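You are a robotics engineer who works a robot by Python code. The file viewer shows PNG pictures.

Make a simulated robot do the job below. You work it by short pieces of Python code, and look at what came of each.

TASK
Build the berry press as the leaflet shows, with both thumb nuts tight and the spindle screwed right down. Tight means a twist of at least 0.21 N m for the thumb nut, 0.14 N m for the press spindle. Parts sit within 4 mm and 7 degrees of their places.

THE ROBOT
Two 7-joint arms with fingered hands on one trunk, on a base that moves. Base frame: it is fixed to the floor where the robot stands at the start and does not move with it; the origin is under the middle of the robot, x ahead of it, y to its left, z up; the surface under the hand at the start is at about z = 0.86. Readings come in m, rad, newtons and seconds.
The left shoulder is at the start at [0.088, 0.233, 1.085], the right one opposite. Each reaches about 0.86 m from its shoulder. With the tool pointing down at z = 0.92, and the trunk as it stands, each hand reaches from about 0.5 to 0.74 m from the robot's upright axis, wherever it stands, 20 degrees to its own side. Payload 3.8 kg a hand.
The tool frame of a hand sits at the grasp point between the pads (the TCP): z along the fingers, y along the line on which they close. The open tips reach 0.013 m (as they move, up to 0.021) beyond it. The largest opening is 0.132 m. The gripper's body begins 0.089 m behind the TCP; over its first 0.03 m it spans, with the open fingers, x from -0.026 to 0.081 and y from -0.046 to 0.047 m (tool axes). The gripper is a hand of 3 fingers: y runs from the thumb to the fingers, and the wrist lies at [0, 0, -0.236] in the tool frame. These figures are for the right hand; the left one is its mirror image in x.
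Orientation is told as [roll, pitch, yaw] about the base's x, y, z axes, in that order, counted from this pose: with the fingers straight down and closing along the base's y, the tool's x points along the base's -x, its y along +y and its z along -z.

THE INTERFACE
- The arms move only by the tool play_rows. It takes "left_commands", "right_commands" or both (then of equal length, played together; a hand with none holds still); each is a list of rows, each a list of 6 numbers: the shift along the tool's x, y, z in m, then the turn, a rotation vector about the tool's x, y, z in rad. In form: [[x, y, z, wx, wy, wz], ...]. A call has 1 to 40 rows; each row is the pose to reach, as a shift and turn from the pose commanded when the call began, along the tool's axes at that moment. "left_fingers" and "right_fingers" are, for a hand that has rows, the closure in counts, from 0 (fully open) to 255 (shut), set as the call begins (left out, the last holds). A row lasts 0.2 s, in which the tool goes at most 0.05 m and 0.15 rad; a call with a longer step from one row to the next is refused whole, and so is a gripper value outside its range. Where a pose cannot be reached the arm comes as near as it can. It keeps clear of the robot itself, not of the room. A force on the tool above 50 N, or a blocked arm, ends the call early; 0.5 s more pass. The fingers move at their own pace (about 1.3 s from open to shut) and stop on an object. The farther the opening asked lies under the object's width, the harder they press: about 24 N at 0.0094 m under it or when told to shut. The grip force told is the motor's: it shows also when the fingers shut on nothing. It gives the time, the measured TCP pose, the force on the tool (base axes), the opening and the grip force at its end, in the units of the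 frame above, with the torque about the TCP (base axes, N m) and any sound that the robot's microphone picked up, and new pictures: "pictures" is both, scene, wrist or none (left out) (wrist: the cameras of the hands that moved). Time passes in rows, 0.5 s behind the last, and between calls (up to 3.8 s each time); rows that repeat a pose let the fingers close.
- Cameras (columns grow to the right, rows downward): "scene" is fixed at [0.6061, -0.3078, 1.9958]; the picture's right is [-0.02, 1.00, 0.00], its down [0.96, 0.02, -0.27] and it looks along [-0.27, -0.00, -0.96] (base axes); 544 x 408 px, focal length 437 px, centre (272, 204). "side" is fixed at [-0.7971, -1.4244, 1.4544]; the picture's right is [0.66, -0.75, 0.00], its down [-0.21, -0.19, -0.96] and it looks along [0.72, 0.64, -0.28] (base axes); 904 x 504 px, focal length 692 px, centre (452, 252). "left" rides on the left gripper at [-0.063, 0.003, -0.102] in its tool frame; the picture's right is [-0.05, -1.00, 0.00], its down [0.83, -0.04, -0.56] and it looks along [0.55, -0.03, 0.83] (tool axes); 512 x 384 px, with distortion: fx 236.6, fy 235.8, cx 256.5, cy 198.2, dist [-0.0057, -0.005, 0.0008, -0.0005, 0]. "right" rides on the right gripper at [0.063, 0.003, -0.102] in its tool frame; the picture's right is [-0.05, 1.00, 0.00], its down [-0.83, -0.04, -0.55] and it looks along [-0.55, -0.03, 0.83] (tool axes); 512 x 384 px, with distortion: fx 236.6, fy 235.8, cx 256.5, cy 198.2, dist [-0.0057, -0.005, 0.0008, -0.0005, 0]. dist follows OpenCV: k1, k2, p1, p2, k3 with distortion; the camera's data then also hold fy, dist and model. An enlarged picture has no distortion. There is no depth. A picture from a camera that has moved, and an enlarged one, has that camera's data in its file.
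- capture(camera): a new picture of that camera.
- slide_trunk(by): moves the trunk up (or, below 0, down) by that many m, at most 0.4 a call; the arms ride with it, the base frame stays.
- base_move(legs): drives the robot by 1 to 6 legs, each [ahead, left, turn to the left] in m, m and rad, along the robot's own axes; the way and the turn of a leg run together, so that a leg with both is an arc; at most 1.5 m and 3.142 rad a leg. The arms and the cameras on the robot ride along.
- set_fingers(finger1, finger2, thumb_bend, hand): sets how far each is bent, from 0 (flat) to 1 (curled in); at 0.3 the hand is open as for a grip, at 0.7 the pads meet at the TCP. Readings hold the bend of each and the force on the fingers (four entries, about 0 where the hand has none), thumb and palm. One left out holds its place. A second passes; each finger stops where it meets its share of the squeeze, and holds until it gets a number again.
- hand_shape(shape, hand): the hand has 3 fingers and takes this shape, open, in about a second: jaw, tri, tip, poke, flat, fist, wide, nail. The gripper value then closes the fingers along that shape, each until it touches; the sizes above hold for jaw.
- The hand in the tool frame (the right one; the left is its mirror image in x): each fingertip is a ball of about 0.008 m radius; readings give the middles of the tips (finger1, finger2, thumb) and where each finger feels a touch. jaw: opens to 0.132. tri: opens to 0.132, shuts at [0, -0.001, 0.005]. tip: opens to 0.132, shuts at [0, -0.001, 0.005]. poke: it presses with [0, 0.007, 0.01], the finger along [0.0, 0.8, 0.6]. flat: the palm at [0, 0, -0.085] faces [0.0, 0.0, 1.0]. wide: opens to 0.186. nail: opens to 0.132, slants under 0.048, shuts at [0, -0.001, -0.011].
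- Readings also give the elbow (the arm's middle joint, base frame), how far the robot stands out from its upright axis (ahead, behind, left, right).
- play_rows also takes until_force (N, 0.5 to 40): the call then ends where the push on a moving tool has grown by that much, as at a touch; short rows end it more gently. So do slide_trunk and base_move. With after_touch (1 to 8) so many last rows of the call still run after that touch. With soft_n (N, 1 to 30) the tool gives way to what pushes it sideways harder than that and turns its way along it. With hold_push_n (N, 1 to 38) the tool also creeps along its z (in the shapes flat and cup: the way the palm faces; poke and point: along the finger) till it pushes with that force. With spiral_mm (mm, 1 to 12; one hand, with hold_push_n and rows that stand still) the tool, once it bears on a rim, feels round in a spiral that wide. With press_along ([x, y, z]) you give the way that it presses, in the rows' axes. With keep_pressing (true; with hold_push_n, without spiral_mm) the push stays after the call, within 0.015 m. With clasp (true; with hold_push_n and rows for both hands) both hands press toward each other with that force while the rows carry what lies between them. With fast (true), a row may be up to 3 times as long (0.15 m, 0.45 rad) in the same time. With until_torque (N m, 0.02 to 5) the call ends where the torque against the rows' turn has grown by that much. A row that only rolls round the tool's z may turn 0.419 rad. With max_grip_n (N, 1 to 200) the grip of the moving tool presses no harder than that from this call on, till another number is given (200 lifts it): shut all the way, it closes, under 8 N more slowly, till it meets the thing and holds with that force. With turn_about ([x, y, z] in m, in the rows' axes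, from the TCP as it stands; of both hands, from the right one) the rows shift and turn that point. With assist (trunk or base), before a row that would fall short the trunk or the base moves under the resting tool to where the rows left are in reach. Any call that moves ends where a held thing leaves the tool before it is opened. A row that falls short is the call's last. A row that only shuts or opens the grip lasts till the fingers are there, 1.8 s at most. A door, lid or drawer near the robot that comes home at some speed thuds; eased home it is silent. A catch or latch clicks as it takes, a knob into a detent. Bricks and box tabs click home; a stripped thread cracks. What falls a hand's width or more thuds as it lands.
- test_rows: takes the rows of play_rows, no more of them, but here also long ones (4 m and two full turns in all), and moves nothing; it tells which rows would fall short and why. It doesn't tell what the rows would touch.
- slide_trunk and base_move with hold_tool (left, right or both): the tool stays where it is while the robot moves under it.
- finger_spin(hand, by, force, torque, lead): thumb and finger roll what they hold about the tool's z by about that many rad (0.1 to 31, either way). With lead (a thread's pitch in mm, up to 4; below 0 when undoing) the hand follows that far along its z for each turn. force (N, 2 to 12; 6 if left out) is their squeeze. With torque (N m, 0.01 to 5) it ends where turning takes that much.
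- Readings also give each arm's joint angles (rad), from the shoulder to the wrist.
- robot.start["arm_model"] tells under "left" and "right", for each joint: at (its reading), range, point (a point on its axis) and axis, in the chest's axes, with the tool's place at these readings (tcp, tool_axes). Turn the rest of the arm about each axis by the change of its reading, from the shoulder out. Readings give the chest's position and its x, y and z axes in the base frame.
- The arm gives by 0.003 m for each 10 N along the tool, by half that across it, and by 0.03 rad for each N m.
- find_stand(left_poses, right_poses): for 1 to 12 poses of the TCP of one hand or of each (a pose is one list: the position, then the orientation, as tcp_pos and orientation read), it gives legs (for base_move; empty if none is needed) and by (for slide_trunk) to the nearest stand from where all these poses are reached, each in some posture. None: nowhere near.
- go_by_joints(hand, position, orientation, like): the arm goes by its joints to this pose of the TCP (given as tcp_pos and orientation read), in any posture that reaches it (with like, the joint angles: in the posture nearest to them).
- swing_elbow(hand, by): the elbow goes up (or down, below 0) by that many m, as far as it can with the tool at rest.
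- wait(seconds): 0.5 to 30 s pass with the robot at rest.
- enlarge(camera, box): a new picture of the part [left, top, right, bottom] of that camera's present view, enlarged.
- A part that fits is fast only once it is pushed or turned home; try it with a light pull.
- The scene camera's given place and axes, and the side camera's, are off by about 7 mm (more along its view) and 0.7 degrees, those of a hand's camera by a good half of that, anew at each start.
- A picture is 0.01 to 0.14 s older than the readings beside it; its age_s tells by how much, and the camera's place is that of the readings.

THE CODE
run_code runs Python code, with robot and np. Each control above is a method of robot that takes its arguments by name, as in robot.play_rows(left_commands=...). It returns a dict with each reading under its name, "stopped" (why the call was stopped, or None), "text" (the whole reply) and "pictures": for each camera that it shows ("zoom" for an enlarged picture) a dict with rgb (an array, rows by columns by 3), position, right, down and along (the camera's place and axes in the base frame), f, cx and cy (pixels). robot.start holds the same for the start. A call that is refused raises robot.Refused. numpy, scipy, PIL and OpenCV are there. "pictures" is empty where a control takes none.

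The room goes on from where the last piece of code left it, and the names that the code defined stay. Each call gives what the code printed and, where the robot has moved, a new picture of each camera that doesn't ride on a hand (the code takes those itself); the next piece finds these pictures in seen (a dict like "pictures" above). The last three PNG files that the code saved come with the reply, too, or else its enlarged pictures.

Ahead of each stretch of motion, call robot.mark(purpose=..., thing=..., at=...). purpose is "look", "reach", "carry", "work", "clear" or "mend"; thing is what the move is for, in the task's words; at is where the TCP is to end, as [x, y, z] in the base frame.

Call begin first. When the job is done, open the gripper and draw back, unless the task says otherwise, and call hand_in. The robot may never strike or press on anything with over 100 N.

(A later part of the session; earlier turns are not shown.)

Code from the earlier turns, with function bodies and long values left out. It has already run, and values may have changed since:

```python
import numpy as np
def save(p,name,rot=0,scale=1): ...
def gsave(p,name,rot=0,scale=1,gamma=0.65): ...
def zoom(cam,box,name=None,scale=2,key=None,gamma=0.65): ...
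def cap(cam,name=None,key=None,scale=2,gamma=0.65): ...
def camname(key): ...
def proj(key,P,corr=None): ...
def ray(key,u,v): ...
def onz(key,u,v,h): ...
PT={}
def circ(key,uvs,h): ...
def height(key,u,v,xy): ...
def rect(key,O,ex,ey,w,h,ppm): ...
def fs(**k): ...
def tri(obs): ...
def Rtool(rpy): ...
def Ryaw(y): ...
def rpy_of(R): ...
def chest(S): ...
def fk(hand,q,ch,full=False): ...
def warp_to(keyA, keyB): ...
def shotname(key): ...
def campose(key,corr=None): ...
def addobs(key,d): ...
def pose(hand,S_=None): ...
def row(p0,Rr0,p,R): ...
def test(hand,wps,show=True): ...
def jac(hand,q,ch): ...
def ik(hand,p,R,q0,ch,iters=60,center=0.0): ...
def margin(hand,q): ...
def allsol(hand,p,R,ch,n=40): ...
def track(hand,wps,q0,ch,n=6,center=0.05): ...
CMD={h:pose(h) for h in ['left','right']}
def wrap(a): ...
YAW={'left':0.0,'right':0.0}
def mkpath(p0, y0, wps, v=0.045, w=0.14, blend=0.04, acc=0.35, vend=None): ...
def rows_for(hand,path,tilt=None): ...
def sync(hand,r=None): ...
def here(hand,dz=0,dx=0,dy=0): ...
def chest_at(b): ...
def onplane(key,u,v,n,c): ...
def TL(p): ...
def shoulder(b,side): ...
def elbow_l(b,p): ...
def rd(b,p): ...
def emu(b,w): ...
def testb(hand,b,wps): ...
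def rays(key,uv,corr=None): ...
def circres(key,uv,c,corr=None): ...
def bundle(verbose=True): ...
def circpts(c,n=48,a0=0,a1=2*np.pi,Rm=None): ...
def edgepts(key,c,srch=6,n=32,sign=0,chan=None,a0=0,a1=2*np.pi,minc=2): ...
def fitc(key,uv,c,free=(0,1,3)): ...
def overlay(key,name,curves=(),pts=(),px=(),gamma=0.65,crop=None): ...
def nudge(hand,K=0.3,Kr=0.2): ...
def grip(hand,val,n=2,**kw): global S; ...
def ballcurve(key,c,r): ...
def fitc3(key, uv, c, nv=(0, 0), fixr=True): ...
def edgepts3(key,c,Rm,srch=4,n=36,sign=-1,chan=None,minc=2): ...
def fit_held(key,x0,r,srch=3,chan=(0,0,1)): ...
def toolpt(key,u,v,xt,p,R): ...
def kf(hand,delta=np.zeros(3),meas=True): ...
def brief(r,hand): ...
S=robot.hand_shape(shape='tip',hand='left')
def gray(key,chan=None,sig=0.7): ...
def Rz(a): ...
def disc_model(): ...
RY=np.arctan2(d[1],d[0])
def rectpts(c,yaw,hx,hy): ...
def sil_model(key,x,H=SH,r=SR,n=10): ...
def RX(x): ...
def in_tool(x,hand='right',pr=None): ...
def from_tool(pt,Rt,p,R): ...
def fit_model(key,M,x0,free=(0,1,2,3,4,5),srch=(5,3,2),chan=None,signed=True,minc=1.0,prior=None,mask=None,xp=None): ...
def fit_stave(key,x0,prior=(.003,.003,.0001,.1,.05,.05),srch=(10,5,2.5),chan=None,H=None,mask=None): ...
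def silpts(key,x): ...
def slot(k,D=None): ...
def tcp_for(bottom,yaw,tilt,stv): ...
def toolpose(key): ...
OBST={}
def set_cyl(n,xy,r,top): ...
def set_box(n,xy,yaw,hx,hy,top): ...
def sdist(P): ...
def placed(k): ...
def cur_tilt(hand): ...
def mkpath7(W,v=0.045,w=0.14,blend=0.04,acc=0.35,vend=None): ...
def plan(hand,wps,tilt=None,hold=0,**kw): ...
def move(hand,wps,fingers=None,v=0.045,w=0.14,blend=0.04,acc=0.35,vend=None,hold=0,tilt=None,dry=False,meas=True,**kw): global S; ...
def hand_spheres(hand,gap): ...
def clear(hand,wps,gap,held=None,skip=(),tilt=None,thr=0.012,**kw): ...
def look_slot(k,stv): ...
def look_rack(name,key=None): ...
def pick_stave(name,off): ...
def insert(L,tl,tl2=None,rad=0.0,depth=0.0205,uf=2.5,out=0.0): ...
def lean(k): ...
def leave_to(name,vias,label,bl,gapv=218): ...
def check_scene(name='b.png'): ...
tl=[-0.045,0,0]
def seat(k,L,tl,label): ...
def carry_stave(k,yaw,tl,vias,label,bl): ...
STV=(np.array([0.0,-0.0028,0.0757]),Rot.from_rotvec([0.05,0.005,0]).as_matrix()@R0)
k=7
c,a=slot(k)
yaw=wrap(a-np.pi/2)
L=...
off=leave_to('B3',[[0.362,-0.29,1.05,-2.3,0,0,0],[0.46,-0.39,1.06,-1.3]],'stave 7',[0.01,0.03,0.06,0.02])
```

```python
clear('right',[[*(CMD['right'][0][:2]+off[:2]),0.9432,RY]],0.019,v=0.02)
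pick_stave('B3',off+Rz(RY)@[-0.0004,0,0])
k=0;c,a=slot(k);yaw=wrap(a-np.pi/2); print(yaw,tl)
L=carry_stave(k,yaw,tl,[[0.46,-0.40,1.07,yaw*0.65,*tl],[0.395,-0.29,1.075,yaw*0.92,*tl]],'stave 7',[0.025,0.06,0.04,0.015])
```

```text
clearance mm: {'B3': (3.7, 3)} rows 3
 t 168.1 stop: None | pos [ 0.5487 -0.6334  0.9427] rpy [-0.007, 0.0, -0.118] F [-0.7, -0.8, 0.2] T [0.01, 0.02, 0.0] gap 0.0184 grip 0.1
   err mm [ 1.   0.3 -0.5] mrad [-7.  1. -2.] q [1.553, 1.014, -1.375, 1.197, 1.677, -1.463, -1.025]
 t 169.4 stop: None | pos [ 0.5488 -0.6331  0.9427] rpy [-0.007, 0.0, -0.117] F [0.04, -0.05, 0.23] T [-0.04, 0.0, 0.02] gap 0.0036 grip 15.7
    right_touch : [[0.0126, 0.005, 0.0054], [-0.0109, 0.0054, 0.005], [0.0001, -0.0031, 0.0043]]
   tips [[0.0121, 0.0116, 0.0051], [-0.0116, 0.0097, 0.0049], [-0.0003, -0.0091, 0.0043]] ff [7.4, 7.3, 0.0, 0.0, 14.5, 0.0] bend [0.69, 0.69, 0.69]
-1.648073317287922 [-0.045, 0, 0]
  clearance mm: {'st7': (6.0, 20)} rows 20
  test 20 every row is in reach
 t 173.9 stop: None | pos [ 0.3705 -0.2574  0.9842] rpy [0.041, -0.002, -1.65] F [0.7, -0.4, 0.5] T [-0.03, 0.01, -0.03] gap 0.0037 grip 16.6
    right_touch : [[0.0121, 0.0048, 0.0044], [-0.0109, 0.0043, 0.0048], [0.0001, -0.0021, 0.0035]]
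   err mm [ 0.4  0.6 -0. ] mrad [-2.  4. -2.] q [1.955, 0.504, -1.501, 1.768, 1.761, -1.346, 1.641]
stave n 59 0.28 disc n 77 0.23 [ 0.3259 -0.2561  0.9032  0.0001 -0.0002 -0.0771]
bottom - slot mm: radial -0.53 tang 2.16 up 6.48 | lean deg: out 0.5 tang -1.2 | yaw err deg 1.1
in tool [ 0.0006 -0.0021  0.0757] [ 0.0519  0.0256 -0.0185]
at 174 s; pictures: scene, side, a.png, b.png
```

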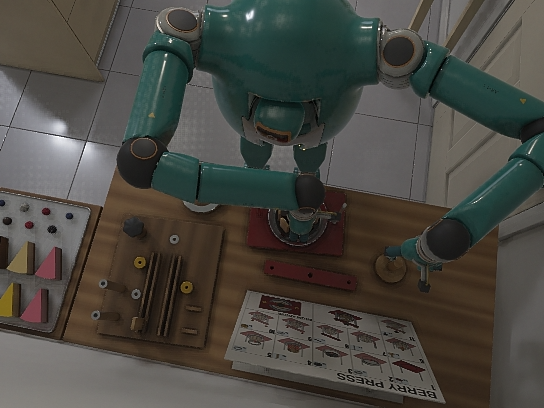

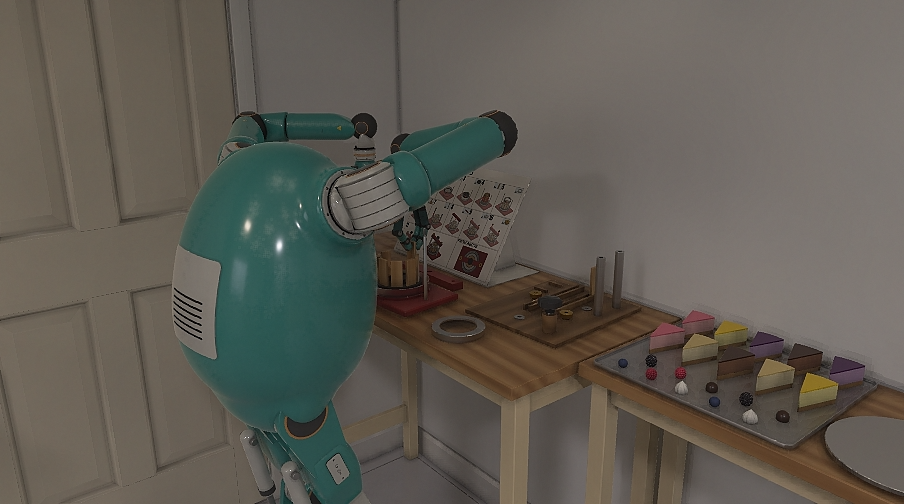

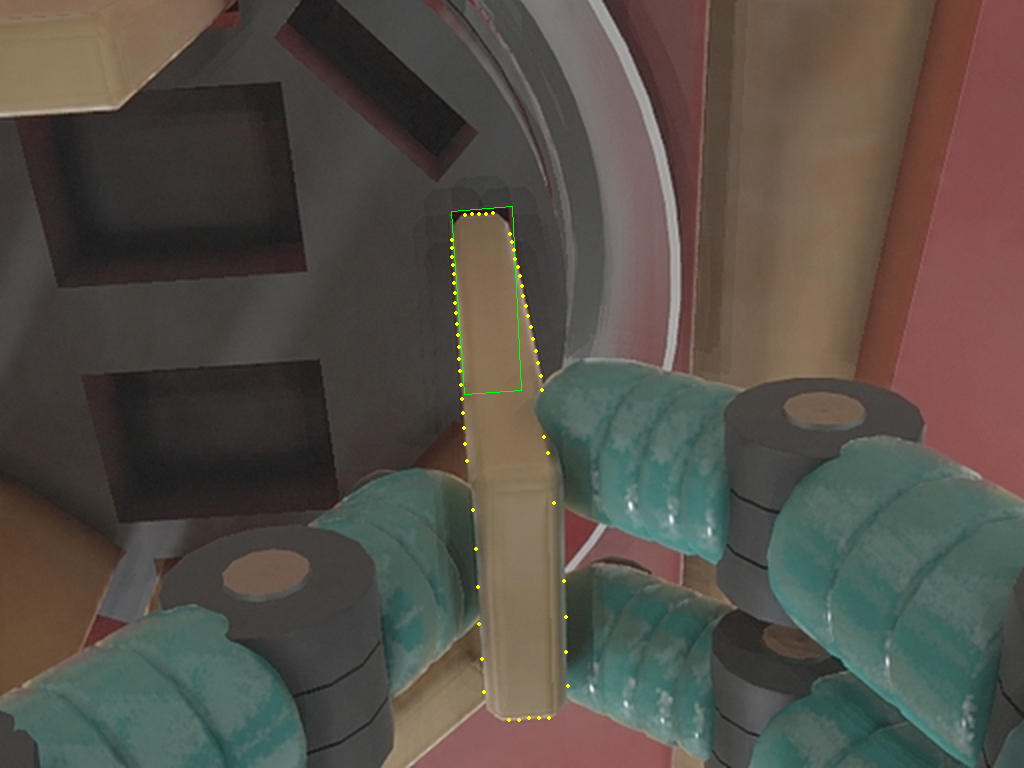

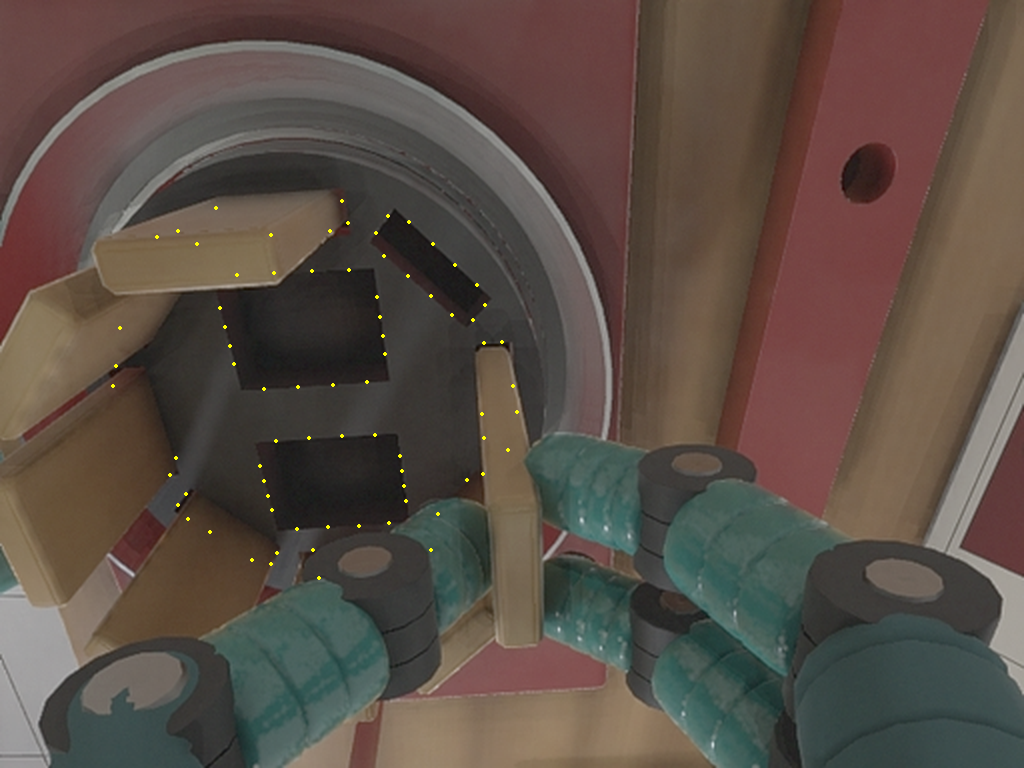

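```python
seat(0,L,tl,'stave 7')
p1=CMD['right'][0].copy(); y=YAW['right']; t=cur_tilt('right')
for dy_,tx in [(0,0),(0.0015,0),(0.0015,0.03),(0.0015,0.06)]:
    P=PT['B4'][:2]+(Rz(RY)@[0,dy_,0])[:2]
    wps=[[*(p1+[0,0,0.03]),y,*t],[0.385,-0.27,1.05,-1.55,0,0,0],[0.50,-0.40,1.06,-0.9],[*P,1.03,RY,tx,0,0],[*P,0.9432,RY,tx,0,0]]
    clear('right',wps,0.019,blend=[0.01,0.03,0.06,0.02],acc=0.25,skip=('pan',))
print(OBST['sl2'],PT['B4'])
```

```text
clearance mm: {} rows 7
 t 176.1 stop: stopped in row 7 (right hand): the force on the tool changed by as much as was asked; the commanded pose now lies on the row's line, as far along as the tool got | pos [ 0.3701 -0.2595  0.9588] rpy [0.043, 0.001, -1.658] F [1.1, 0.6, 1.8] T [0.0, -0.01, 0.0] gap 0.0037 grip 15.8
    right_touch : [[0.0128, 0.0053, 0.0054], [-0.0109, 0.0052, 0.005], [0.0006, -0.0033, 0.0044]]
   bottom z 0.8831 [7.6, 7.4, 0.0, 0.1, 15.2, 0.0]
 t 177.3 stop: None | pos [ 0.3695 -0.2621  0.9579] rpy [0.043, 0.001, -1.658] F [-0.03, -0.21, 0.48] T [-0.06, 0.01, -0.03] gap 0.019 grip 0.1
   tips [[0.0124, 0.017, 0.0053], [-0.0124, 0.0179, 0.0049], [0.0002, -0.0196, 0.0047]] ff [0.0, 0.1, 0.1, 0.0, 0.0, 0.0] bend [0.64, 0.64, 0.64]
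  clearance mm: {'sl2': (4.3, 17), 'B4': (4.5, 18), 'st0': (4.9, 1)} rows 18
  clearance mm: {'sl2': (5.8, 17), 'B4': (3.0, 18), 'st0': (4.9, 1)} rows 18
  clearance mm: {'sl2': (7.0, 17), 'B4': (3.1, 18), 'st0': (4.9, 1)} rows 18
  clearance mm: {'sl2': (8.3, 17), 'B4': (3.2, 18), 'st0': (4.9, 1)} rows 18
('c', array([ 0.583 , -0.7095]), 0.01, 1.004) [ 0.5991 -0.6406  0.948 ]
at 177 s; pictures: scene, side
```

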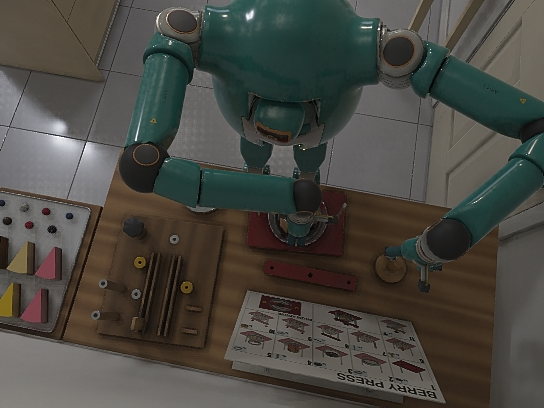

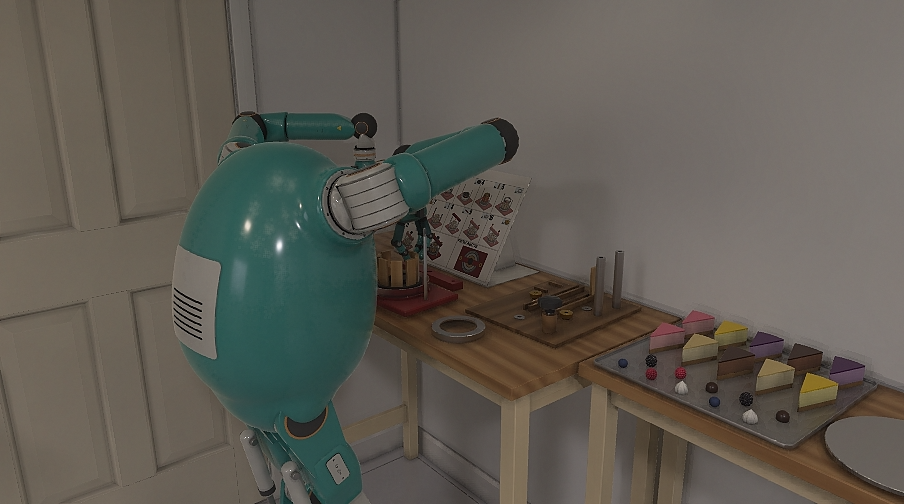

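```python
PT['B4'][:2]+=[0.0006,0.0008]
off=leave_to('B4',[[0.385,-0.27,1.05,-1.55,0,0,0],[0.50,-0.40,1.06,-0.9]],'stave 8',[0.01,0.03,0.06,0.02])
check_scene('t1.png')
zoom('right',[100,60,400,290],'b.png',2,'r_b4w')
overlay('r_b4w','b.png',[circpts([*PT['sl2'][:2],1.0036],0.010)] if False else [],[np.array([0.5835,-0.7099,1.0036]),np.array([0.5835,-0.7099,0.867])])
```

```text
clearance mm: {'sl2': (6.6, 17), 'B4': (11.6, 17), 'st0': (4.9, 1)} rows 17
  test 17 every row is in reach
 t 181.2 stop: None | pos [ 0.5984 -0.639   0.9683] rpy [-0.003, 0.001, -0.113] F [-0.2, 0.3, 0.2] T [0.03, -0.03, -0.02] gap 0.0191 grip 0.1
   err mm [-1.3  0.8  0.3] mrad [-3.  1.  3.] q [1.627, 0.81, -1.37, 0.749, 1.688, -1.543, -1.258]
rack B4 n 62 0.31 offset mm [  0.8  -0.6 -20. ]
disc [ 0.3248 -0.2545  0.9015  0.      0.     -0.0774] 82 0.39
at 181 s; pictures: scene, side, c.png, t1.png, b.png
```

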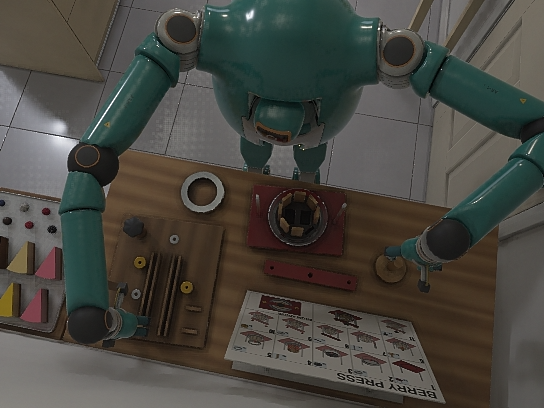

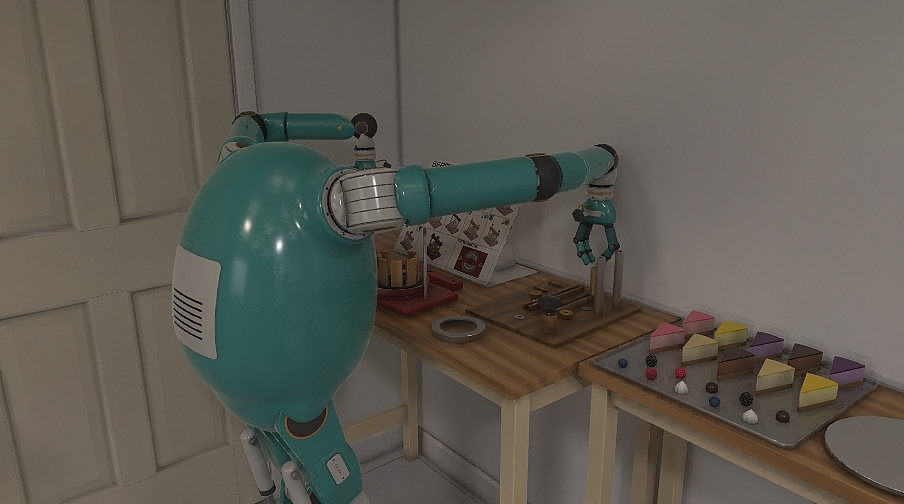

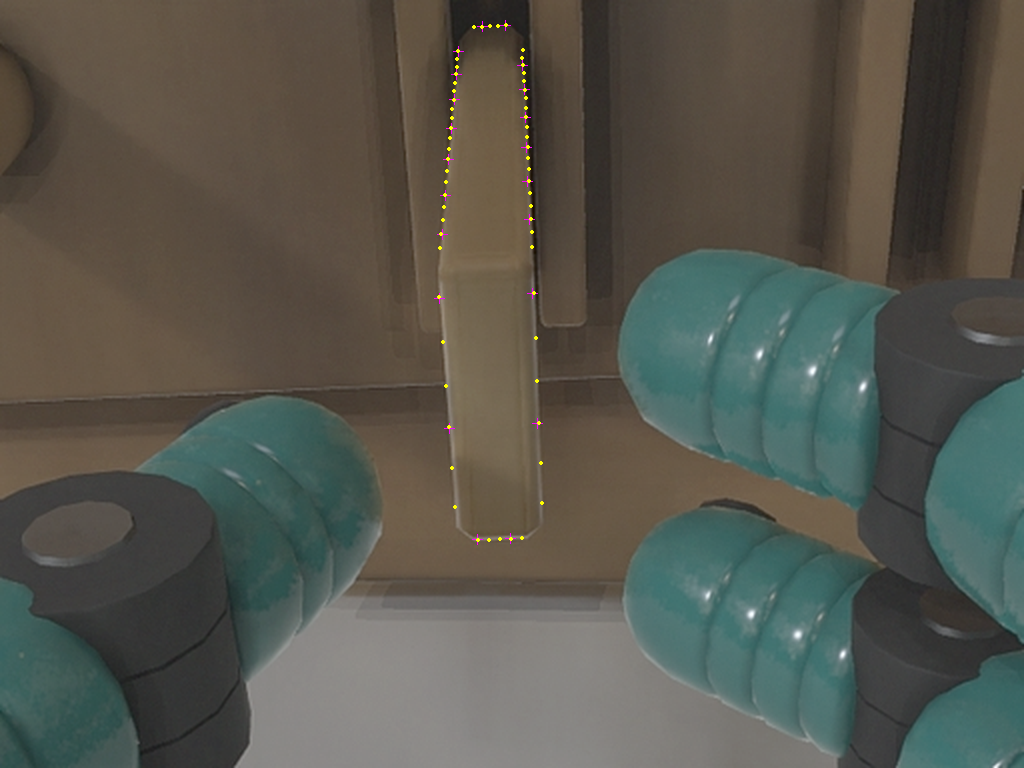

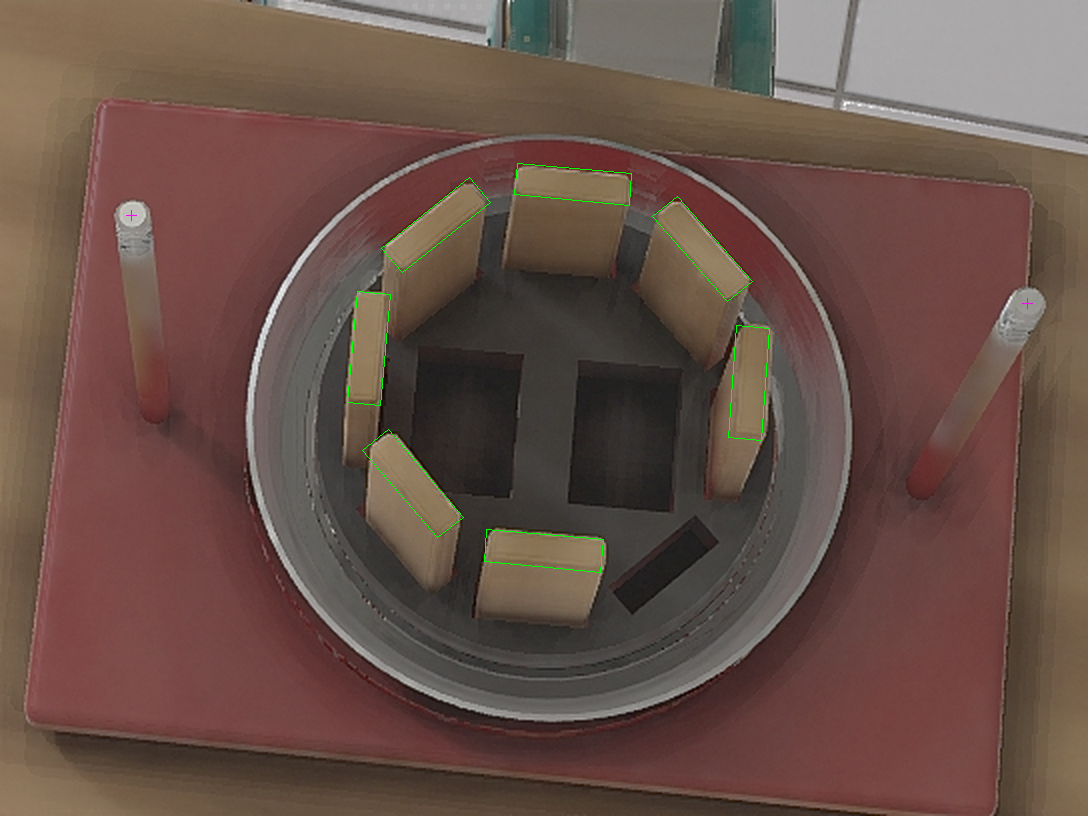

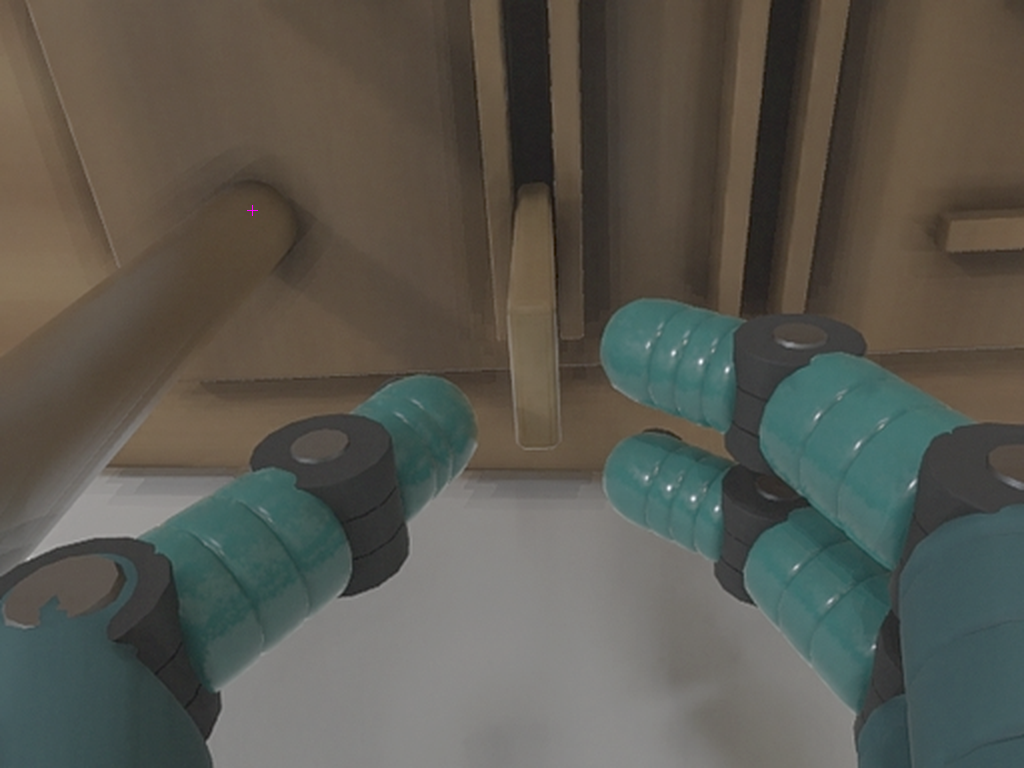

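```python
k=1;c,a=slot(k);yaw=wrap(a-np.pi/2); print(yaw,tl)
sv=(CMD['right'],YAW['right'])
T=tcp_for(c+[0,0,0.007],yaw,tl,STV)
CMD['right']=(np.array([T[0],T[1],1.07]),Ryaw(yaw)); YAW['right']=yaw
clear('right',[[*T,yaw,*tl],[T[0],T[1],0.957,yaw,*tl]],0.019,skip=('pan',),thr=0.03)
CMD['right'],YAW['right']=sv
```

```text
-0.862675153890474 [-0.045, 0, 0]
  clearance mm: {'pLt': (5.8, 5), 'st2': (14.0, 5), 'st0': (14.0, 5)} rows 5
at 181 s; pictures: none, as the robot has not moved
```

```python
pick_stave('B4',off+Rz(RY)@[-0.0004,0.0003,0])
L=carry_stave(k,yaw,tl,[[0.48,-0.40,1.07,yaw*0.6,*tl],[0.39,-0.26,1.075,yaw*0.92,*tl]],'stave 8',[0.025,0.06,0.04,0.015])
```

```text
t 182.2 stop: None | pos [ 0.6005 -0.6398  0.9416] rpy [-0.003, 0.001, -0.115] F [-0.5, 0.0, -0.1] T [-0.02, -0.02, 0.0] gap 0.0191 grip 0.1
   err mm [ 0.5  0.1 -1.6] mrad [-3.  1.  1.] q [1.587, 0.798, -1.367, 0.747, 1.672, -1.504, -1.258]
 t 183.5 stop: None | pos [ 0.6004 -0.6397  0.9416] rpy [-0.003, 0.001, -0.115] F [0.07, -0.03, -0.15] T [0.03, 0.01, -0.01] gap 0.0039 grip 16.2
    right_touch : [[0.0109, 0.0038, 0.0048], [-0.0121, 0.0042, 0.005], [0.0, -0.0042, 0.0039]]
   tips [[0.0121, 0.0104, 0.0046], [-0.0119, 0.0103, 0.0049], [0.0001, -0.0098, 0.004]] ff [7.5, 7.5, 0.0, 0.0, 14.9, 0.0] bend [0.69, 0.69, 0.69]
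  clearance mm: {'sl2': (8.3, 1), 'st2': (6.0, 21), 'st0': (6.0, 21)} rows 21
  test 21 every row is in reach
 t 188.1 stop: None | pos [ 0.3593 -0.2257  0.982 ] rpy [0.044, -0.001, -0.862] F [0.3, 0.9, -0.4] T [-0.01, 0.0, -0.01] gap 0.0039 grip 15.8
    right_touch : [[0.0108, 0.0045, 0.0053], [-0.0127, 0.0039, 0.0053], [0.0002, -0.0039, 0.0038]]
   err mm [-0.  -0.7 -2.2] mrad [-1.  0.  1.] q [1.932, 0.429, -1.449, 1.73, 1.738, -1.36, 0.894]
stave n 53 0.29 disc n 63 0.28 [ 0.3253 -0.2564  0.9003 -0.0012 -0.0019 -0.0787]
bottom - slot mm: radial 0.62 tang 0.14 up 7.55 | lean deg: out -0.3 tang -0.2 | yaw err deg 0.9
in tool [-0.0008 -0.0019  0.0757] [ 0.0394  0.0105 -0.0123]
at 188 s; pictures: scene, side, a.png, b.png
```

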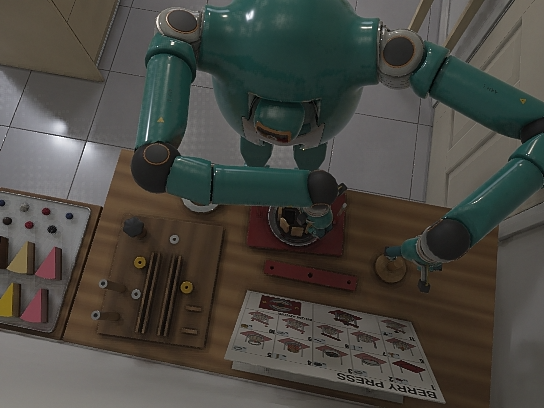

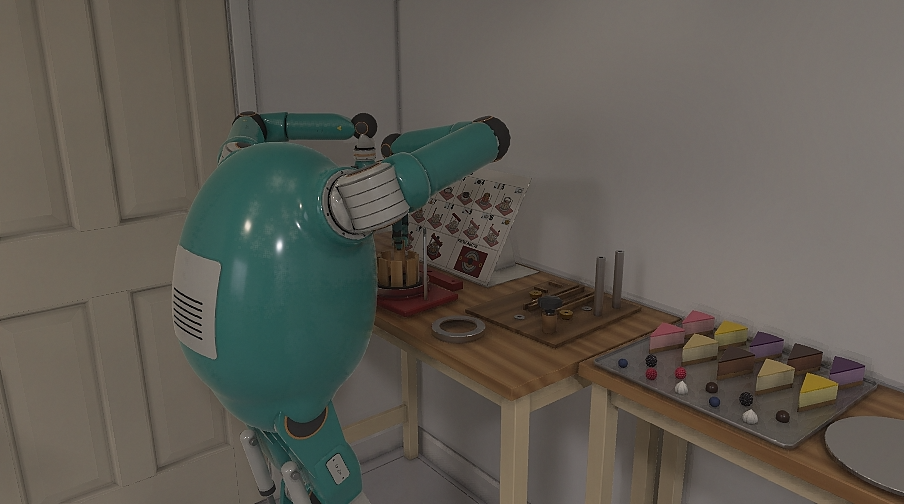

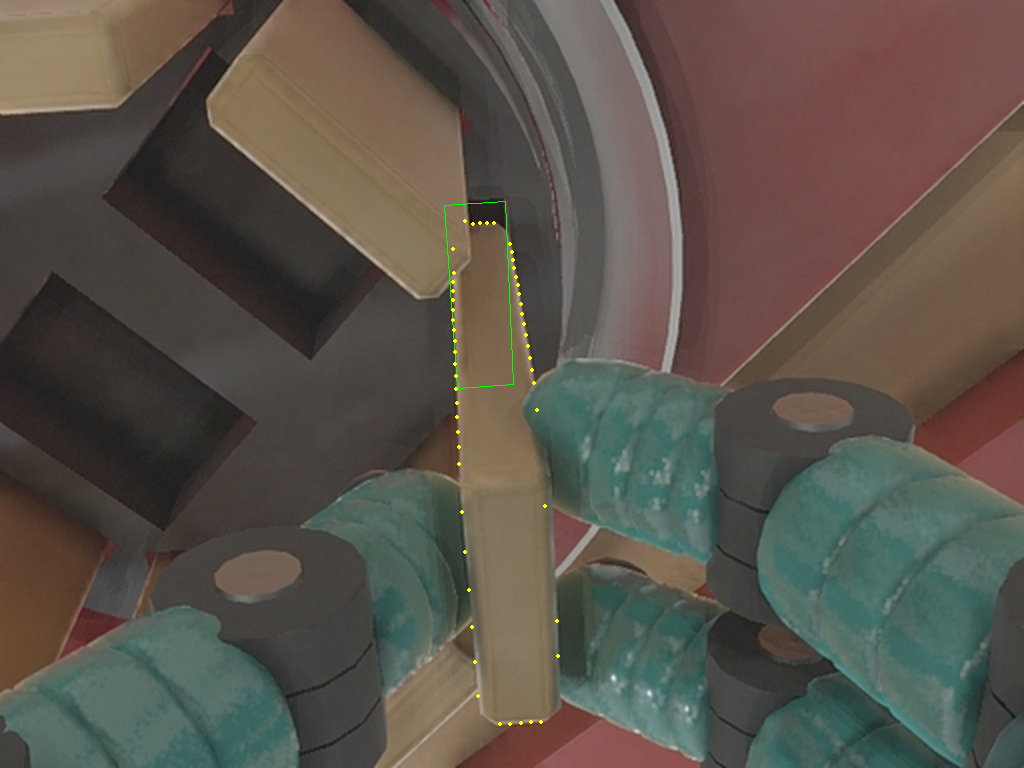

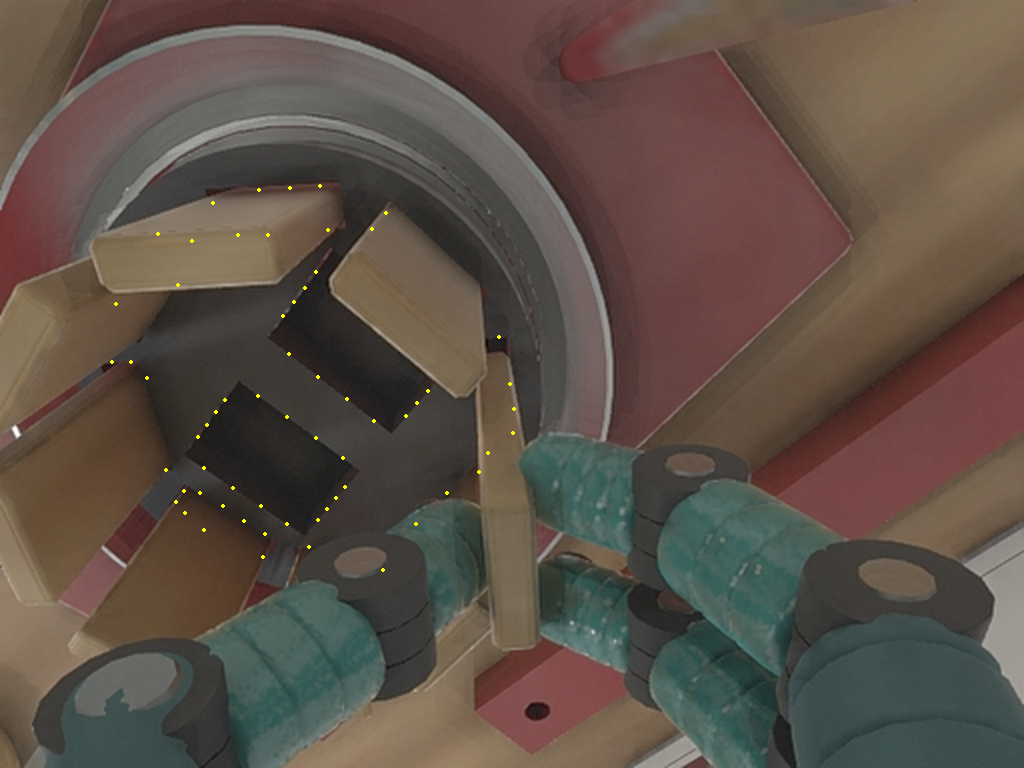

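```python
seat(1,L,tl,'stave 8')
print([ (j['range']) for j in robot.start['arm_model']['right']['joints']] if 'joints' in robot.start['arm_model']['right'] else robot.start['arm_model']['right'])
```

```text
clearance mm: {'pLt': (5.2, 7)} rows 7
 t 190.2 stop: stopped in row 7 (right hand): the force on the tool changed by as much as was asked; the commanded pose now lies on the row's line, as far along as the tool got | pos [ 0.3584 -0.2255  0.9583] rpy [0.044, -0.001, -0.871] F [-0.1, 0.5, 0.4] T [0.02, 0.0, -0.02] gap 0.0042 grip 16.4
    right_touch : [[0.0109, 0.0034, 0.005], [-0.0123, 0.0055, 0.0041], [0.0001, -0.0043, 0.0047]]
   bottom z 0.8826 [8.1, 7.5, 0.0, 0.0, 15.8, 0.1]
 t 191.4 stop: None | pos [ 0.3584 -0.2256  0.9582] rpy [0.044, -0.003, -0.871] F [0.23, 0.23, 0.83] T [-0.01, 0.01, -0.01] gap 0.0185 grip 0.1
   tips [[0.0114, 0.016, 0.0053], [-0.0116, 0.017, 0.004], [-0.0002, -0.0176, 0.0038]] ff [0.0, 0.0, 0.1, 0.1, 0.0, 0.0] bend [0.64, 0.64, 0.64]
{'at': [1.02573, 2.37173, 0.16616, 1.80991, -0.59655, 2.00643, 2.17957], 'range': [[-1.15192, 2.96706], [-0.40143, 2.56563], [-2.56563, 2.56563], [0.03491, 2.51327], [-2.86234, 2.86234], [-2.00713, 2.00713], [-3.00197, 3.00197]], 'point': [[0.02, -0.1739, 0.0], [0.0374, -0.24, 0.0094], [-0.0023, -0.3139, 0.0575], [-0.0835, -0.4762, 0.1949], [-0.0475, -0.4463, 0.283], [0.0483, -0.3414, 0.4271], [0.0731, -0.3414, 0.378]], 'axis': [[0.0, -0.9553, 0.2955], [-0.5185, -0.2527, -0.8169], [-0.4107, -0.7644, 0.4971], [-0.8254, 0.5433, 0.1533], [0.4735, 0.5185, 0.712], [-0.5102, 0.8204, -0.2581], [0.4511, -0.0002, -0.8925]], 'slides': [False, False, False, False, False, False, False], 'tcp': [0.1549, -0.3415, 0.2161], 'tool_axes': [[-0.8925, 0.0002, -0.4511], [0.0003, 1.0, -0.0001], [0.4511, -0.0002, -0.8925]]}
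at 191 s; pictures: scene, side
```

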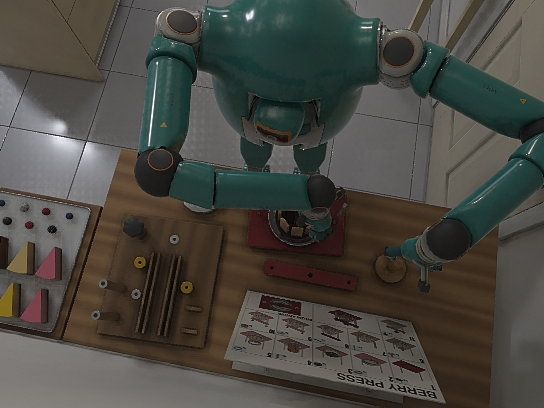

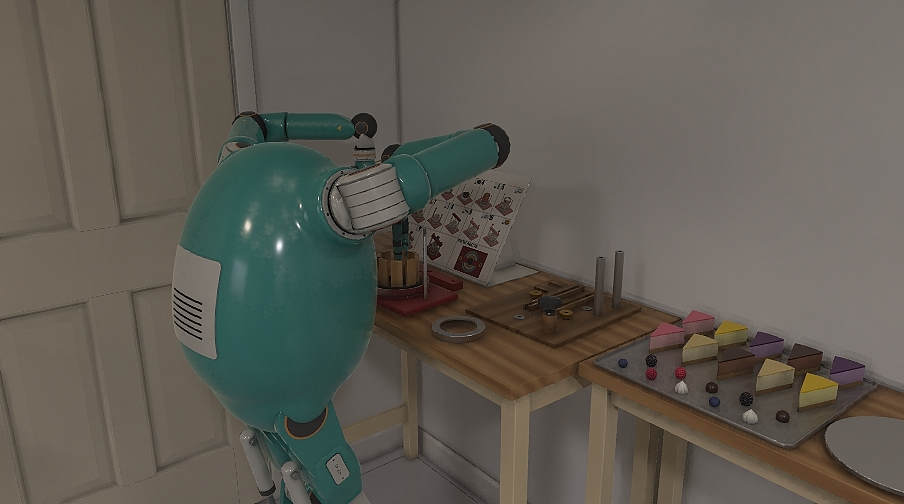

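```python
ch=chest(S); q0=np.array(S['right_joint angles'])
HP=np.array([0.2517,-0.512])
print('to hoop'); qh=track('right',[[0.358,-0.2256,1.1,-0.87],[0.32,-0.45,1.1,-0.5],[*HP,0.95,-0.1],[*HP,0.8735,-0.1]],q0,ch)
print('others')
track('right',[[0.358,-0.2256,1.1,-0.87],[0.5137,-0.7015,1.05,-0.1],[0.5137,-0.7015,0.96,-0.1],[0.5835,-0.7099,1.05,-0.1],[0.5835,-0.7099,0.96,-0.1],[0.3153,-0.3548,1.19,-0.1],[0.3325,-0.1553,1.19,-0.1],[0.4725,-0.2206,0.875,-1.7],[0.3238,-0.2551,1.12,-1.7]],q0,ch)
for yaw in(-0.1,-0.8,-1.6):
    test('right',[[0.358,-0.2256,1.1,-0.87],[0.32,-0.45,1.1,(yaw-0.87)/2],[*HP,0.95,yaw],[*HP,0.8735,yaw]])
r=robot.find_stand(right_poses=[[*HP,0.8735,0,0,-0.1],[0.3248,-0.2545,0.965,0,0,-0.1],[0.5835,-0.7099,0.99,0,0,-0.1],[0.3325,-0.1553,1.16,0,0,-0.1]]); print(r['text'])
```

```text
to hoop
[ 0.358  -0.2256  1.1    -0.87  ] [ 2.13  0.48 -1.35  1.59  2.   -1.53  0.79] err 0.0 m 0.47 elbow [ 0.31 -0.52  1.34]
[ 0.32 -0.45  1.1  -0.5 ] [ 2.    1.19 -1.33  2.16  2.04 -1.55  0.26] err 0.0 m 0.35 elbow [ 0.22 -0.73  1.33]
[ 0.2517 -0.512   0.95   -0.1   ] [ 0.85  0.99 -0.51  2.51  1.5  -2.01 -0.05] err 0.0026 m 0.0 elbow [ 0.18 -0.77  1.06]
[ 0.2517 -0.512   0.8735 -0.1   ] [ 0.88  1.14 -0.9   2.49  1.26 -1.67 -0.1 ] err 0.0 m 0.02 elbow [ 0.17 -0.8   1.09]
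others
[ 0.358  -0.2256  1.1    -0.87  ] [ 2.13  0.48 -1.35  1.59  2.   -1.53  0.79] err 0.0 m 0.47 elbow [ 0.31 -0.52  1.34]
[ 0.5137 -0.7015  1.05   -0.1   ] [ 1.75  1.24 -1.46  1.25  1.82 -1.6  -1.17] err 0.0 m 0.41 elbow [ 0.22 -0.76  1.27]
[ 0.5137 -0.7015  0.96   -0.1   ] [ 1.63  1.22 -1.55  1.3   1.81 -1.4  -1.15] err 0.0 m 0.61 elbow [ 0.23 -0.77  1.24]
[ 0.5835 -0.7099  1.05   -0.1   ] [ 1.8   0.93 -1.58  0.66  1.87 -1.62 -1.45] err 0.0 m 0.38 elbow [ 0.29 -0.69  1.26]
[ 0.5835 -0.7099  0.96   -0.1   ] [ 1.67  0.93 -1.62  0.75  1.9  -1.45 -1.42] err 0.0 m 0.56 elbow [ 0.29 -0.7   1.22]
[ 0.3153 -0.3548  1.19   -0.1   ] [ 2.35  0.93 -1.45  1.89  2.27 -1.56 -0.11] err 0.0 m 0.45 elbow [ 0.23 -0.64  1.41]
[ 0.3325 -0.1553  1.19   -0.1   ] [ 2.44  0.31 -1.44  1.26  2.28 -1.59 -0.09] err 0.0 m 0.42 elbow [ 0.25 -0.44  1.4 ]
[ 0.4725 -0.2206  0.875  -1.7   ] [ 2.    0.15 -1.97  1.11  2.15 -1.05  1.2 ] err 0.0 m 0.56 elbow [ 0.32 -0.44  1.25]
[ 0.3238 -0.2551  1.12   -1.7   ] [ 2.45  0.61 -1.68  1.77  2.31 -1.27  1.51] err 0.0 m 0.52 elbow [ 0.25 -0.54  1.42]
every row is in reach
right fingertips at the last pose, as now bent (base frame): [[0.242, -0.493, 0.866], [0.266, -0.495, 0.867], [0.251, -0.529, 0.868]]
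every row is in reach
right fingertips at the last pose, as now bent (base frame): [[0.257, -0.491, 0.866], [0.274, -0.508, 0.867], [0.24, -0.524, 0.868]]
every row is in reach
right fingertips at the last pose, as now bent (base frame): [[0.27, -0.5, 0.866], [0.27, -0.524, 0.867], [0.235, -0.511, 0.868]]
legs: [[0.075, 0.0, 0.0], [0.0, 0.0, -0.262]]
by: 0.0
at 191 s; pictures: scene, side
```

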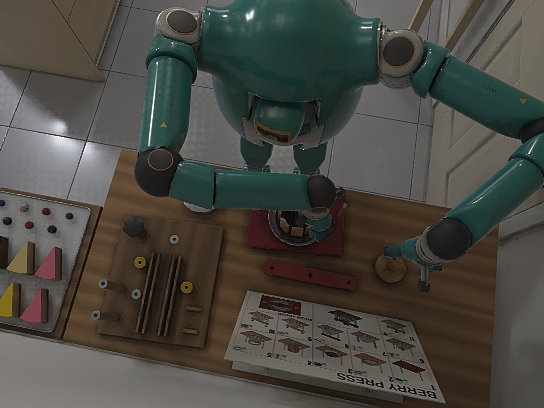

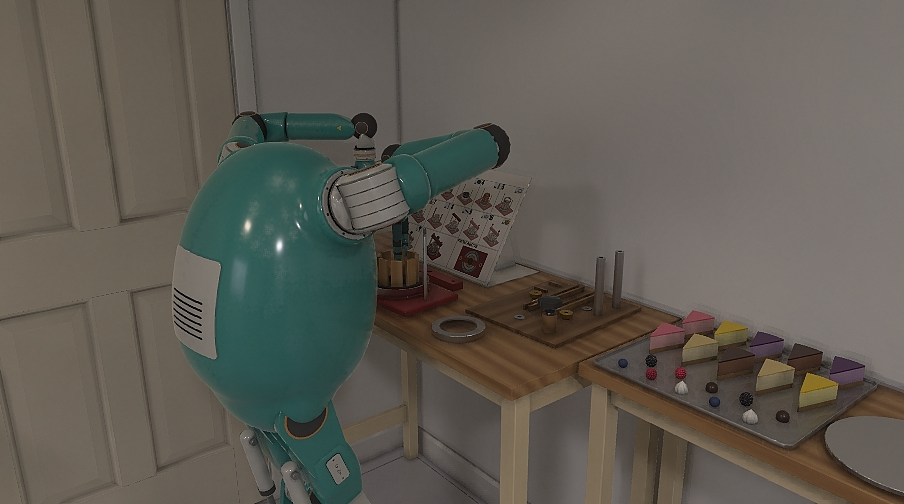

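```python
p1=CMD['right'][0].copy(); y=YAW['right']; t=cur_tilt('right'); HY=-0.85
wps=[[*(p1+[0,0,0.045]),y,*t],[0.355,-0.25,1.09,HY],[0.31,-0.44,1.09,HY],[0.28,-0.495,0.975,HY],[0.2555,-0.510,0.897,HY]]
bl=[0.015,0.04,0.05,0.04]
clear('right',[wps[0]],0.019,skip=('pan',)); clear('right',[wps[0]],0.07,skip=('pan',))
cl=clear('right',wps,0.132,blend=bl,acc=0.25,skip=('pan','st5','st4','st6'),thr=0.03)
ok=move('right',wps,blend=bl,acc=0.25,dry=True)
track('right',[w[:4] for w in wps]+[[*HP,0.8735,HY]],q0,ch)
```

```text
clearance mm: {'pLt': (7.4, 1), 'st1': (4.4, 1)} rows 3
  clearance mm: {'pLt': (7.4, 1)} rows 3
  clearance mm: {'pLt': (7.3, 1)} rows 15
  test 15 every row is in reach
[ 0.3591 -0.2254  1.0033 -0.8709] [ 1.98  0.43 -1.45  1.67  1.83 -1.4   0.85] err 0.0 m 0.61 elbow [ 0.33 -0.52  1.28]
[ 0.355 -0.25   1.09  -0.85 ] [ 2.12  0.55 -1.39  1.69  2.   -1.49  0.77] err 0.0 m 0.51 elbow [ 0.31 -0.54  1.34]
[ 0.31 -0.44  1.09 -0.85] [ 2.05  1.17 -1.4   2.2   2.04 -1.48  0.64] err 0.0 m 0.31 elbow [ 0.22 -0.73  1.34]
[ 0.28  -0.495  0.975 -0.85 ] [ 1.83  1.32 -1.57  2.44  1.71 -1.29  0.67] err 0.0 m 0.07 elbow [ 0.2  -0.77  1.29]
[ 0.2555 -0.51    0.897  -0.85  ] [ 1.66  1.3  -1.72  2.51  1.4  -1.19  0.77] err 0.0 m 0.0 elbow [ 0.21 -0.78  1.25]
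[ 0.2517 -0.512   0.8735 -0.85  ] [ 1.62  1.27 -1.77  2.5   1.31 -1.15  0.8 ] err 0.0 m 0.01 elbow [ 0.21 -0.78  1.24]
at 191 s; pictures: scene, side
```

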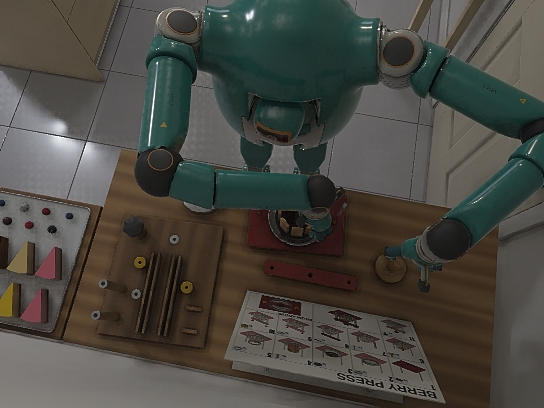

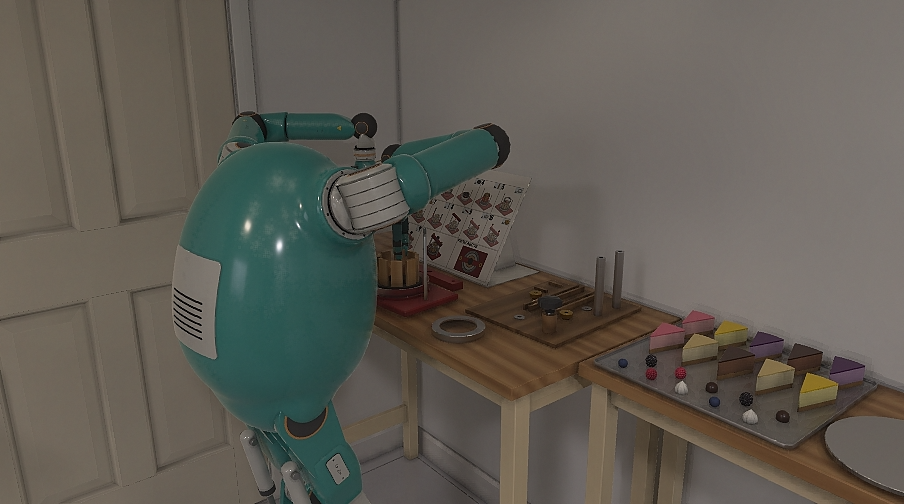

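```python
robot.mark(purpose='reach',thing='hoop',at=[*HP,0.8735])
move('right',wps,blend=bl,acc=0.25,fingers=0)
check_scene('t1.png')
zoom('right',[90,40,430,295],'a.png',2,'r40_h')
c=[*HP,0.873,0.058]
for it in range(2):
    uv=edgepts('r40_h',c,10 if it==0 else 4,48,-1,(0,0,1)); c,e=fitc('r40_h',uv,c,(0,1,3)); print(c,len(e),np.median(np.abs(e)))
ci=[*c[:3],0.041]
for it in range(2):
    uv2=edgepts('r40_h',ci,8 if it==0 else 4,48,1,(0,0,1)); ci,e=fitc('r40_h',uv2,ci,(0,1,3)); print(ci,len(e),np.median(np.abs(e)))
overlay('r40_h','a.png',[circpts(c),circpts(ci)],px=np.r_[uv,uv2]); print(toolpose('r40_h')[0],CMD['right'][0])
```

```text
t 194.9 stop: None | pos [ 0.2562 -0.5085  0.8961] rpy [0.0, -0.001, -0.851] F [-0.4, 0.3, 0.1] T [0.04, -0.01, 0.02] gap 0.1313 grip 0.1
   err mm [ 0.7  1.5 -0.9] mrad [-1. -1. -1.] q [1.468, 1.295, -1.487, 2.51, 1.389, -1.311, 0.757]
disc [ 0.3249 -0.2544  0.9015  0.      0.     -0.0819] 78 0.42
[ 0.2532 -0.5141  0.873   0.0585] 48 0.1358161201754814
[ 0.2528 -0.5138  0.873   0.0589] 48 0.07887530696257404
[ 0.2531 -0.5141  0.873   0.0419] 48 0.030504132191141738
[ 0.2531 -0.5141  0.873   0.0419] 48 0.03382617031179615
[ 0.2556 -0.5101  0.8983] [ 0.2556 -0.5098  0.8964]
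at 195 s; pictures: scene, side, t1.png, a.png
```

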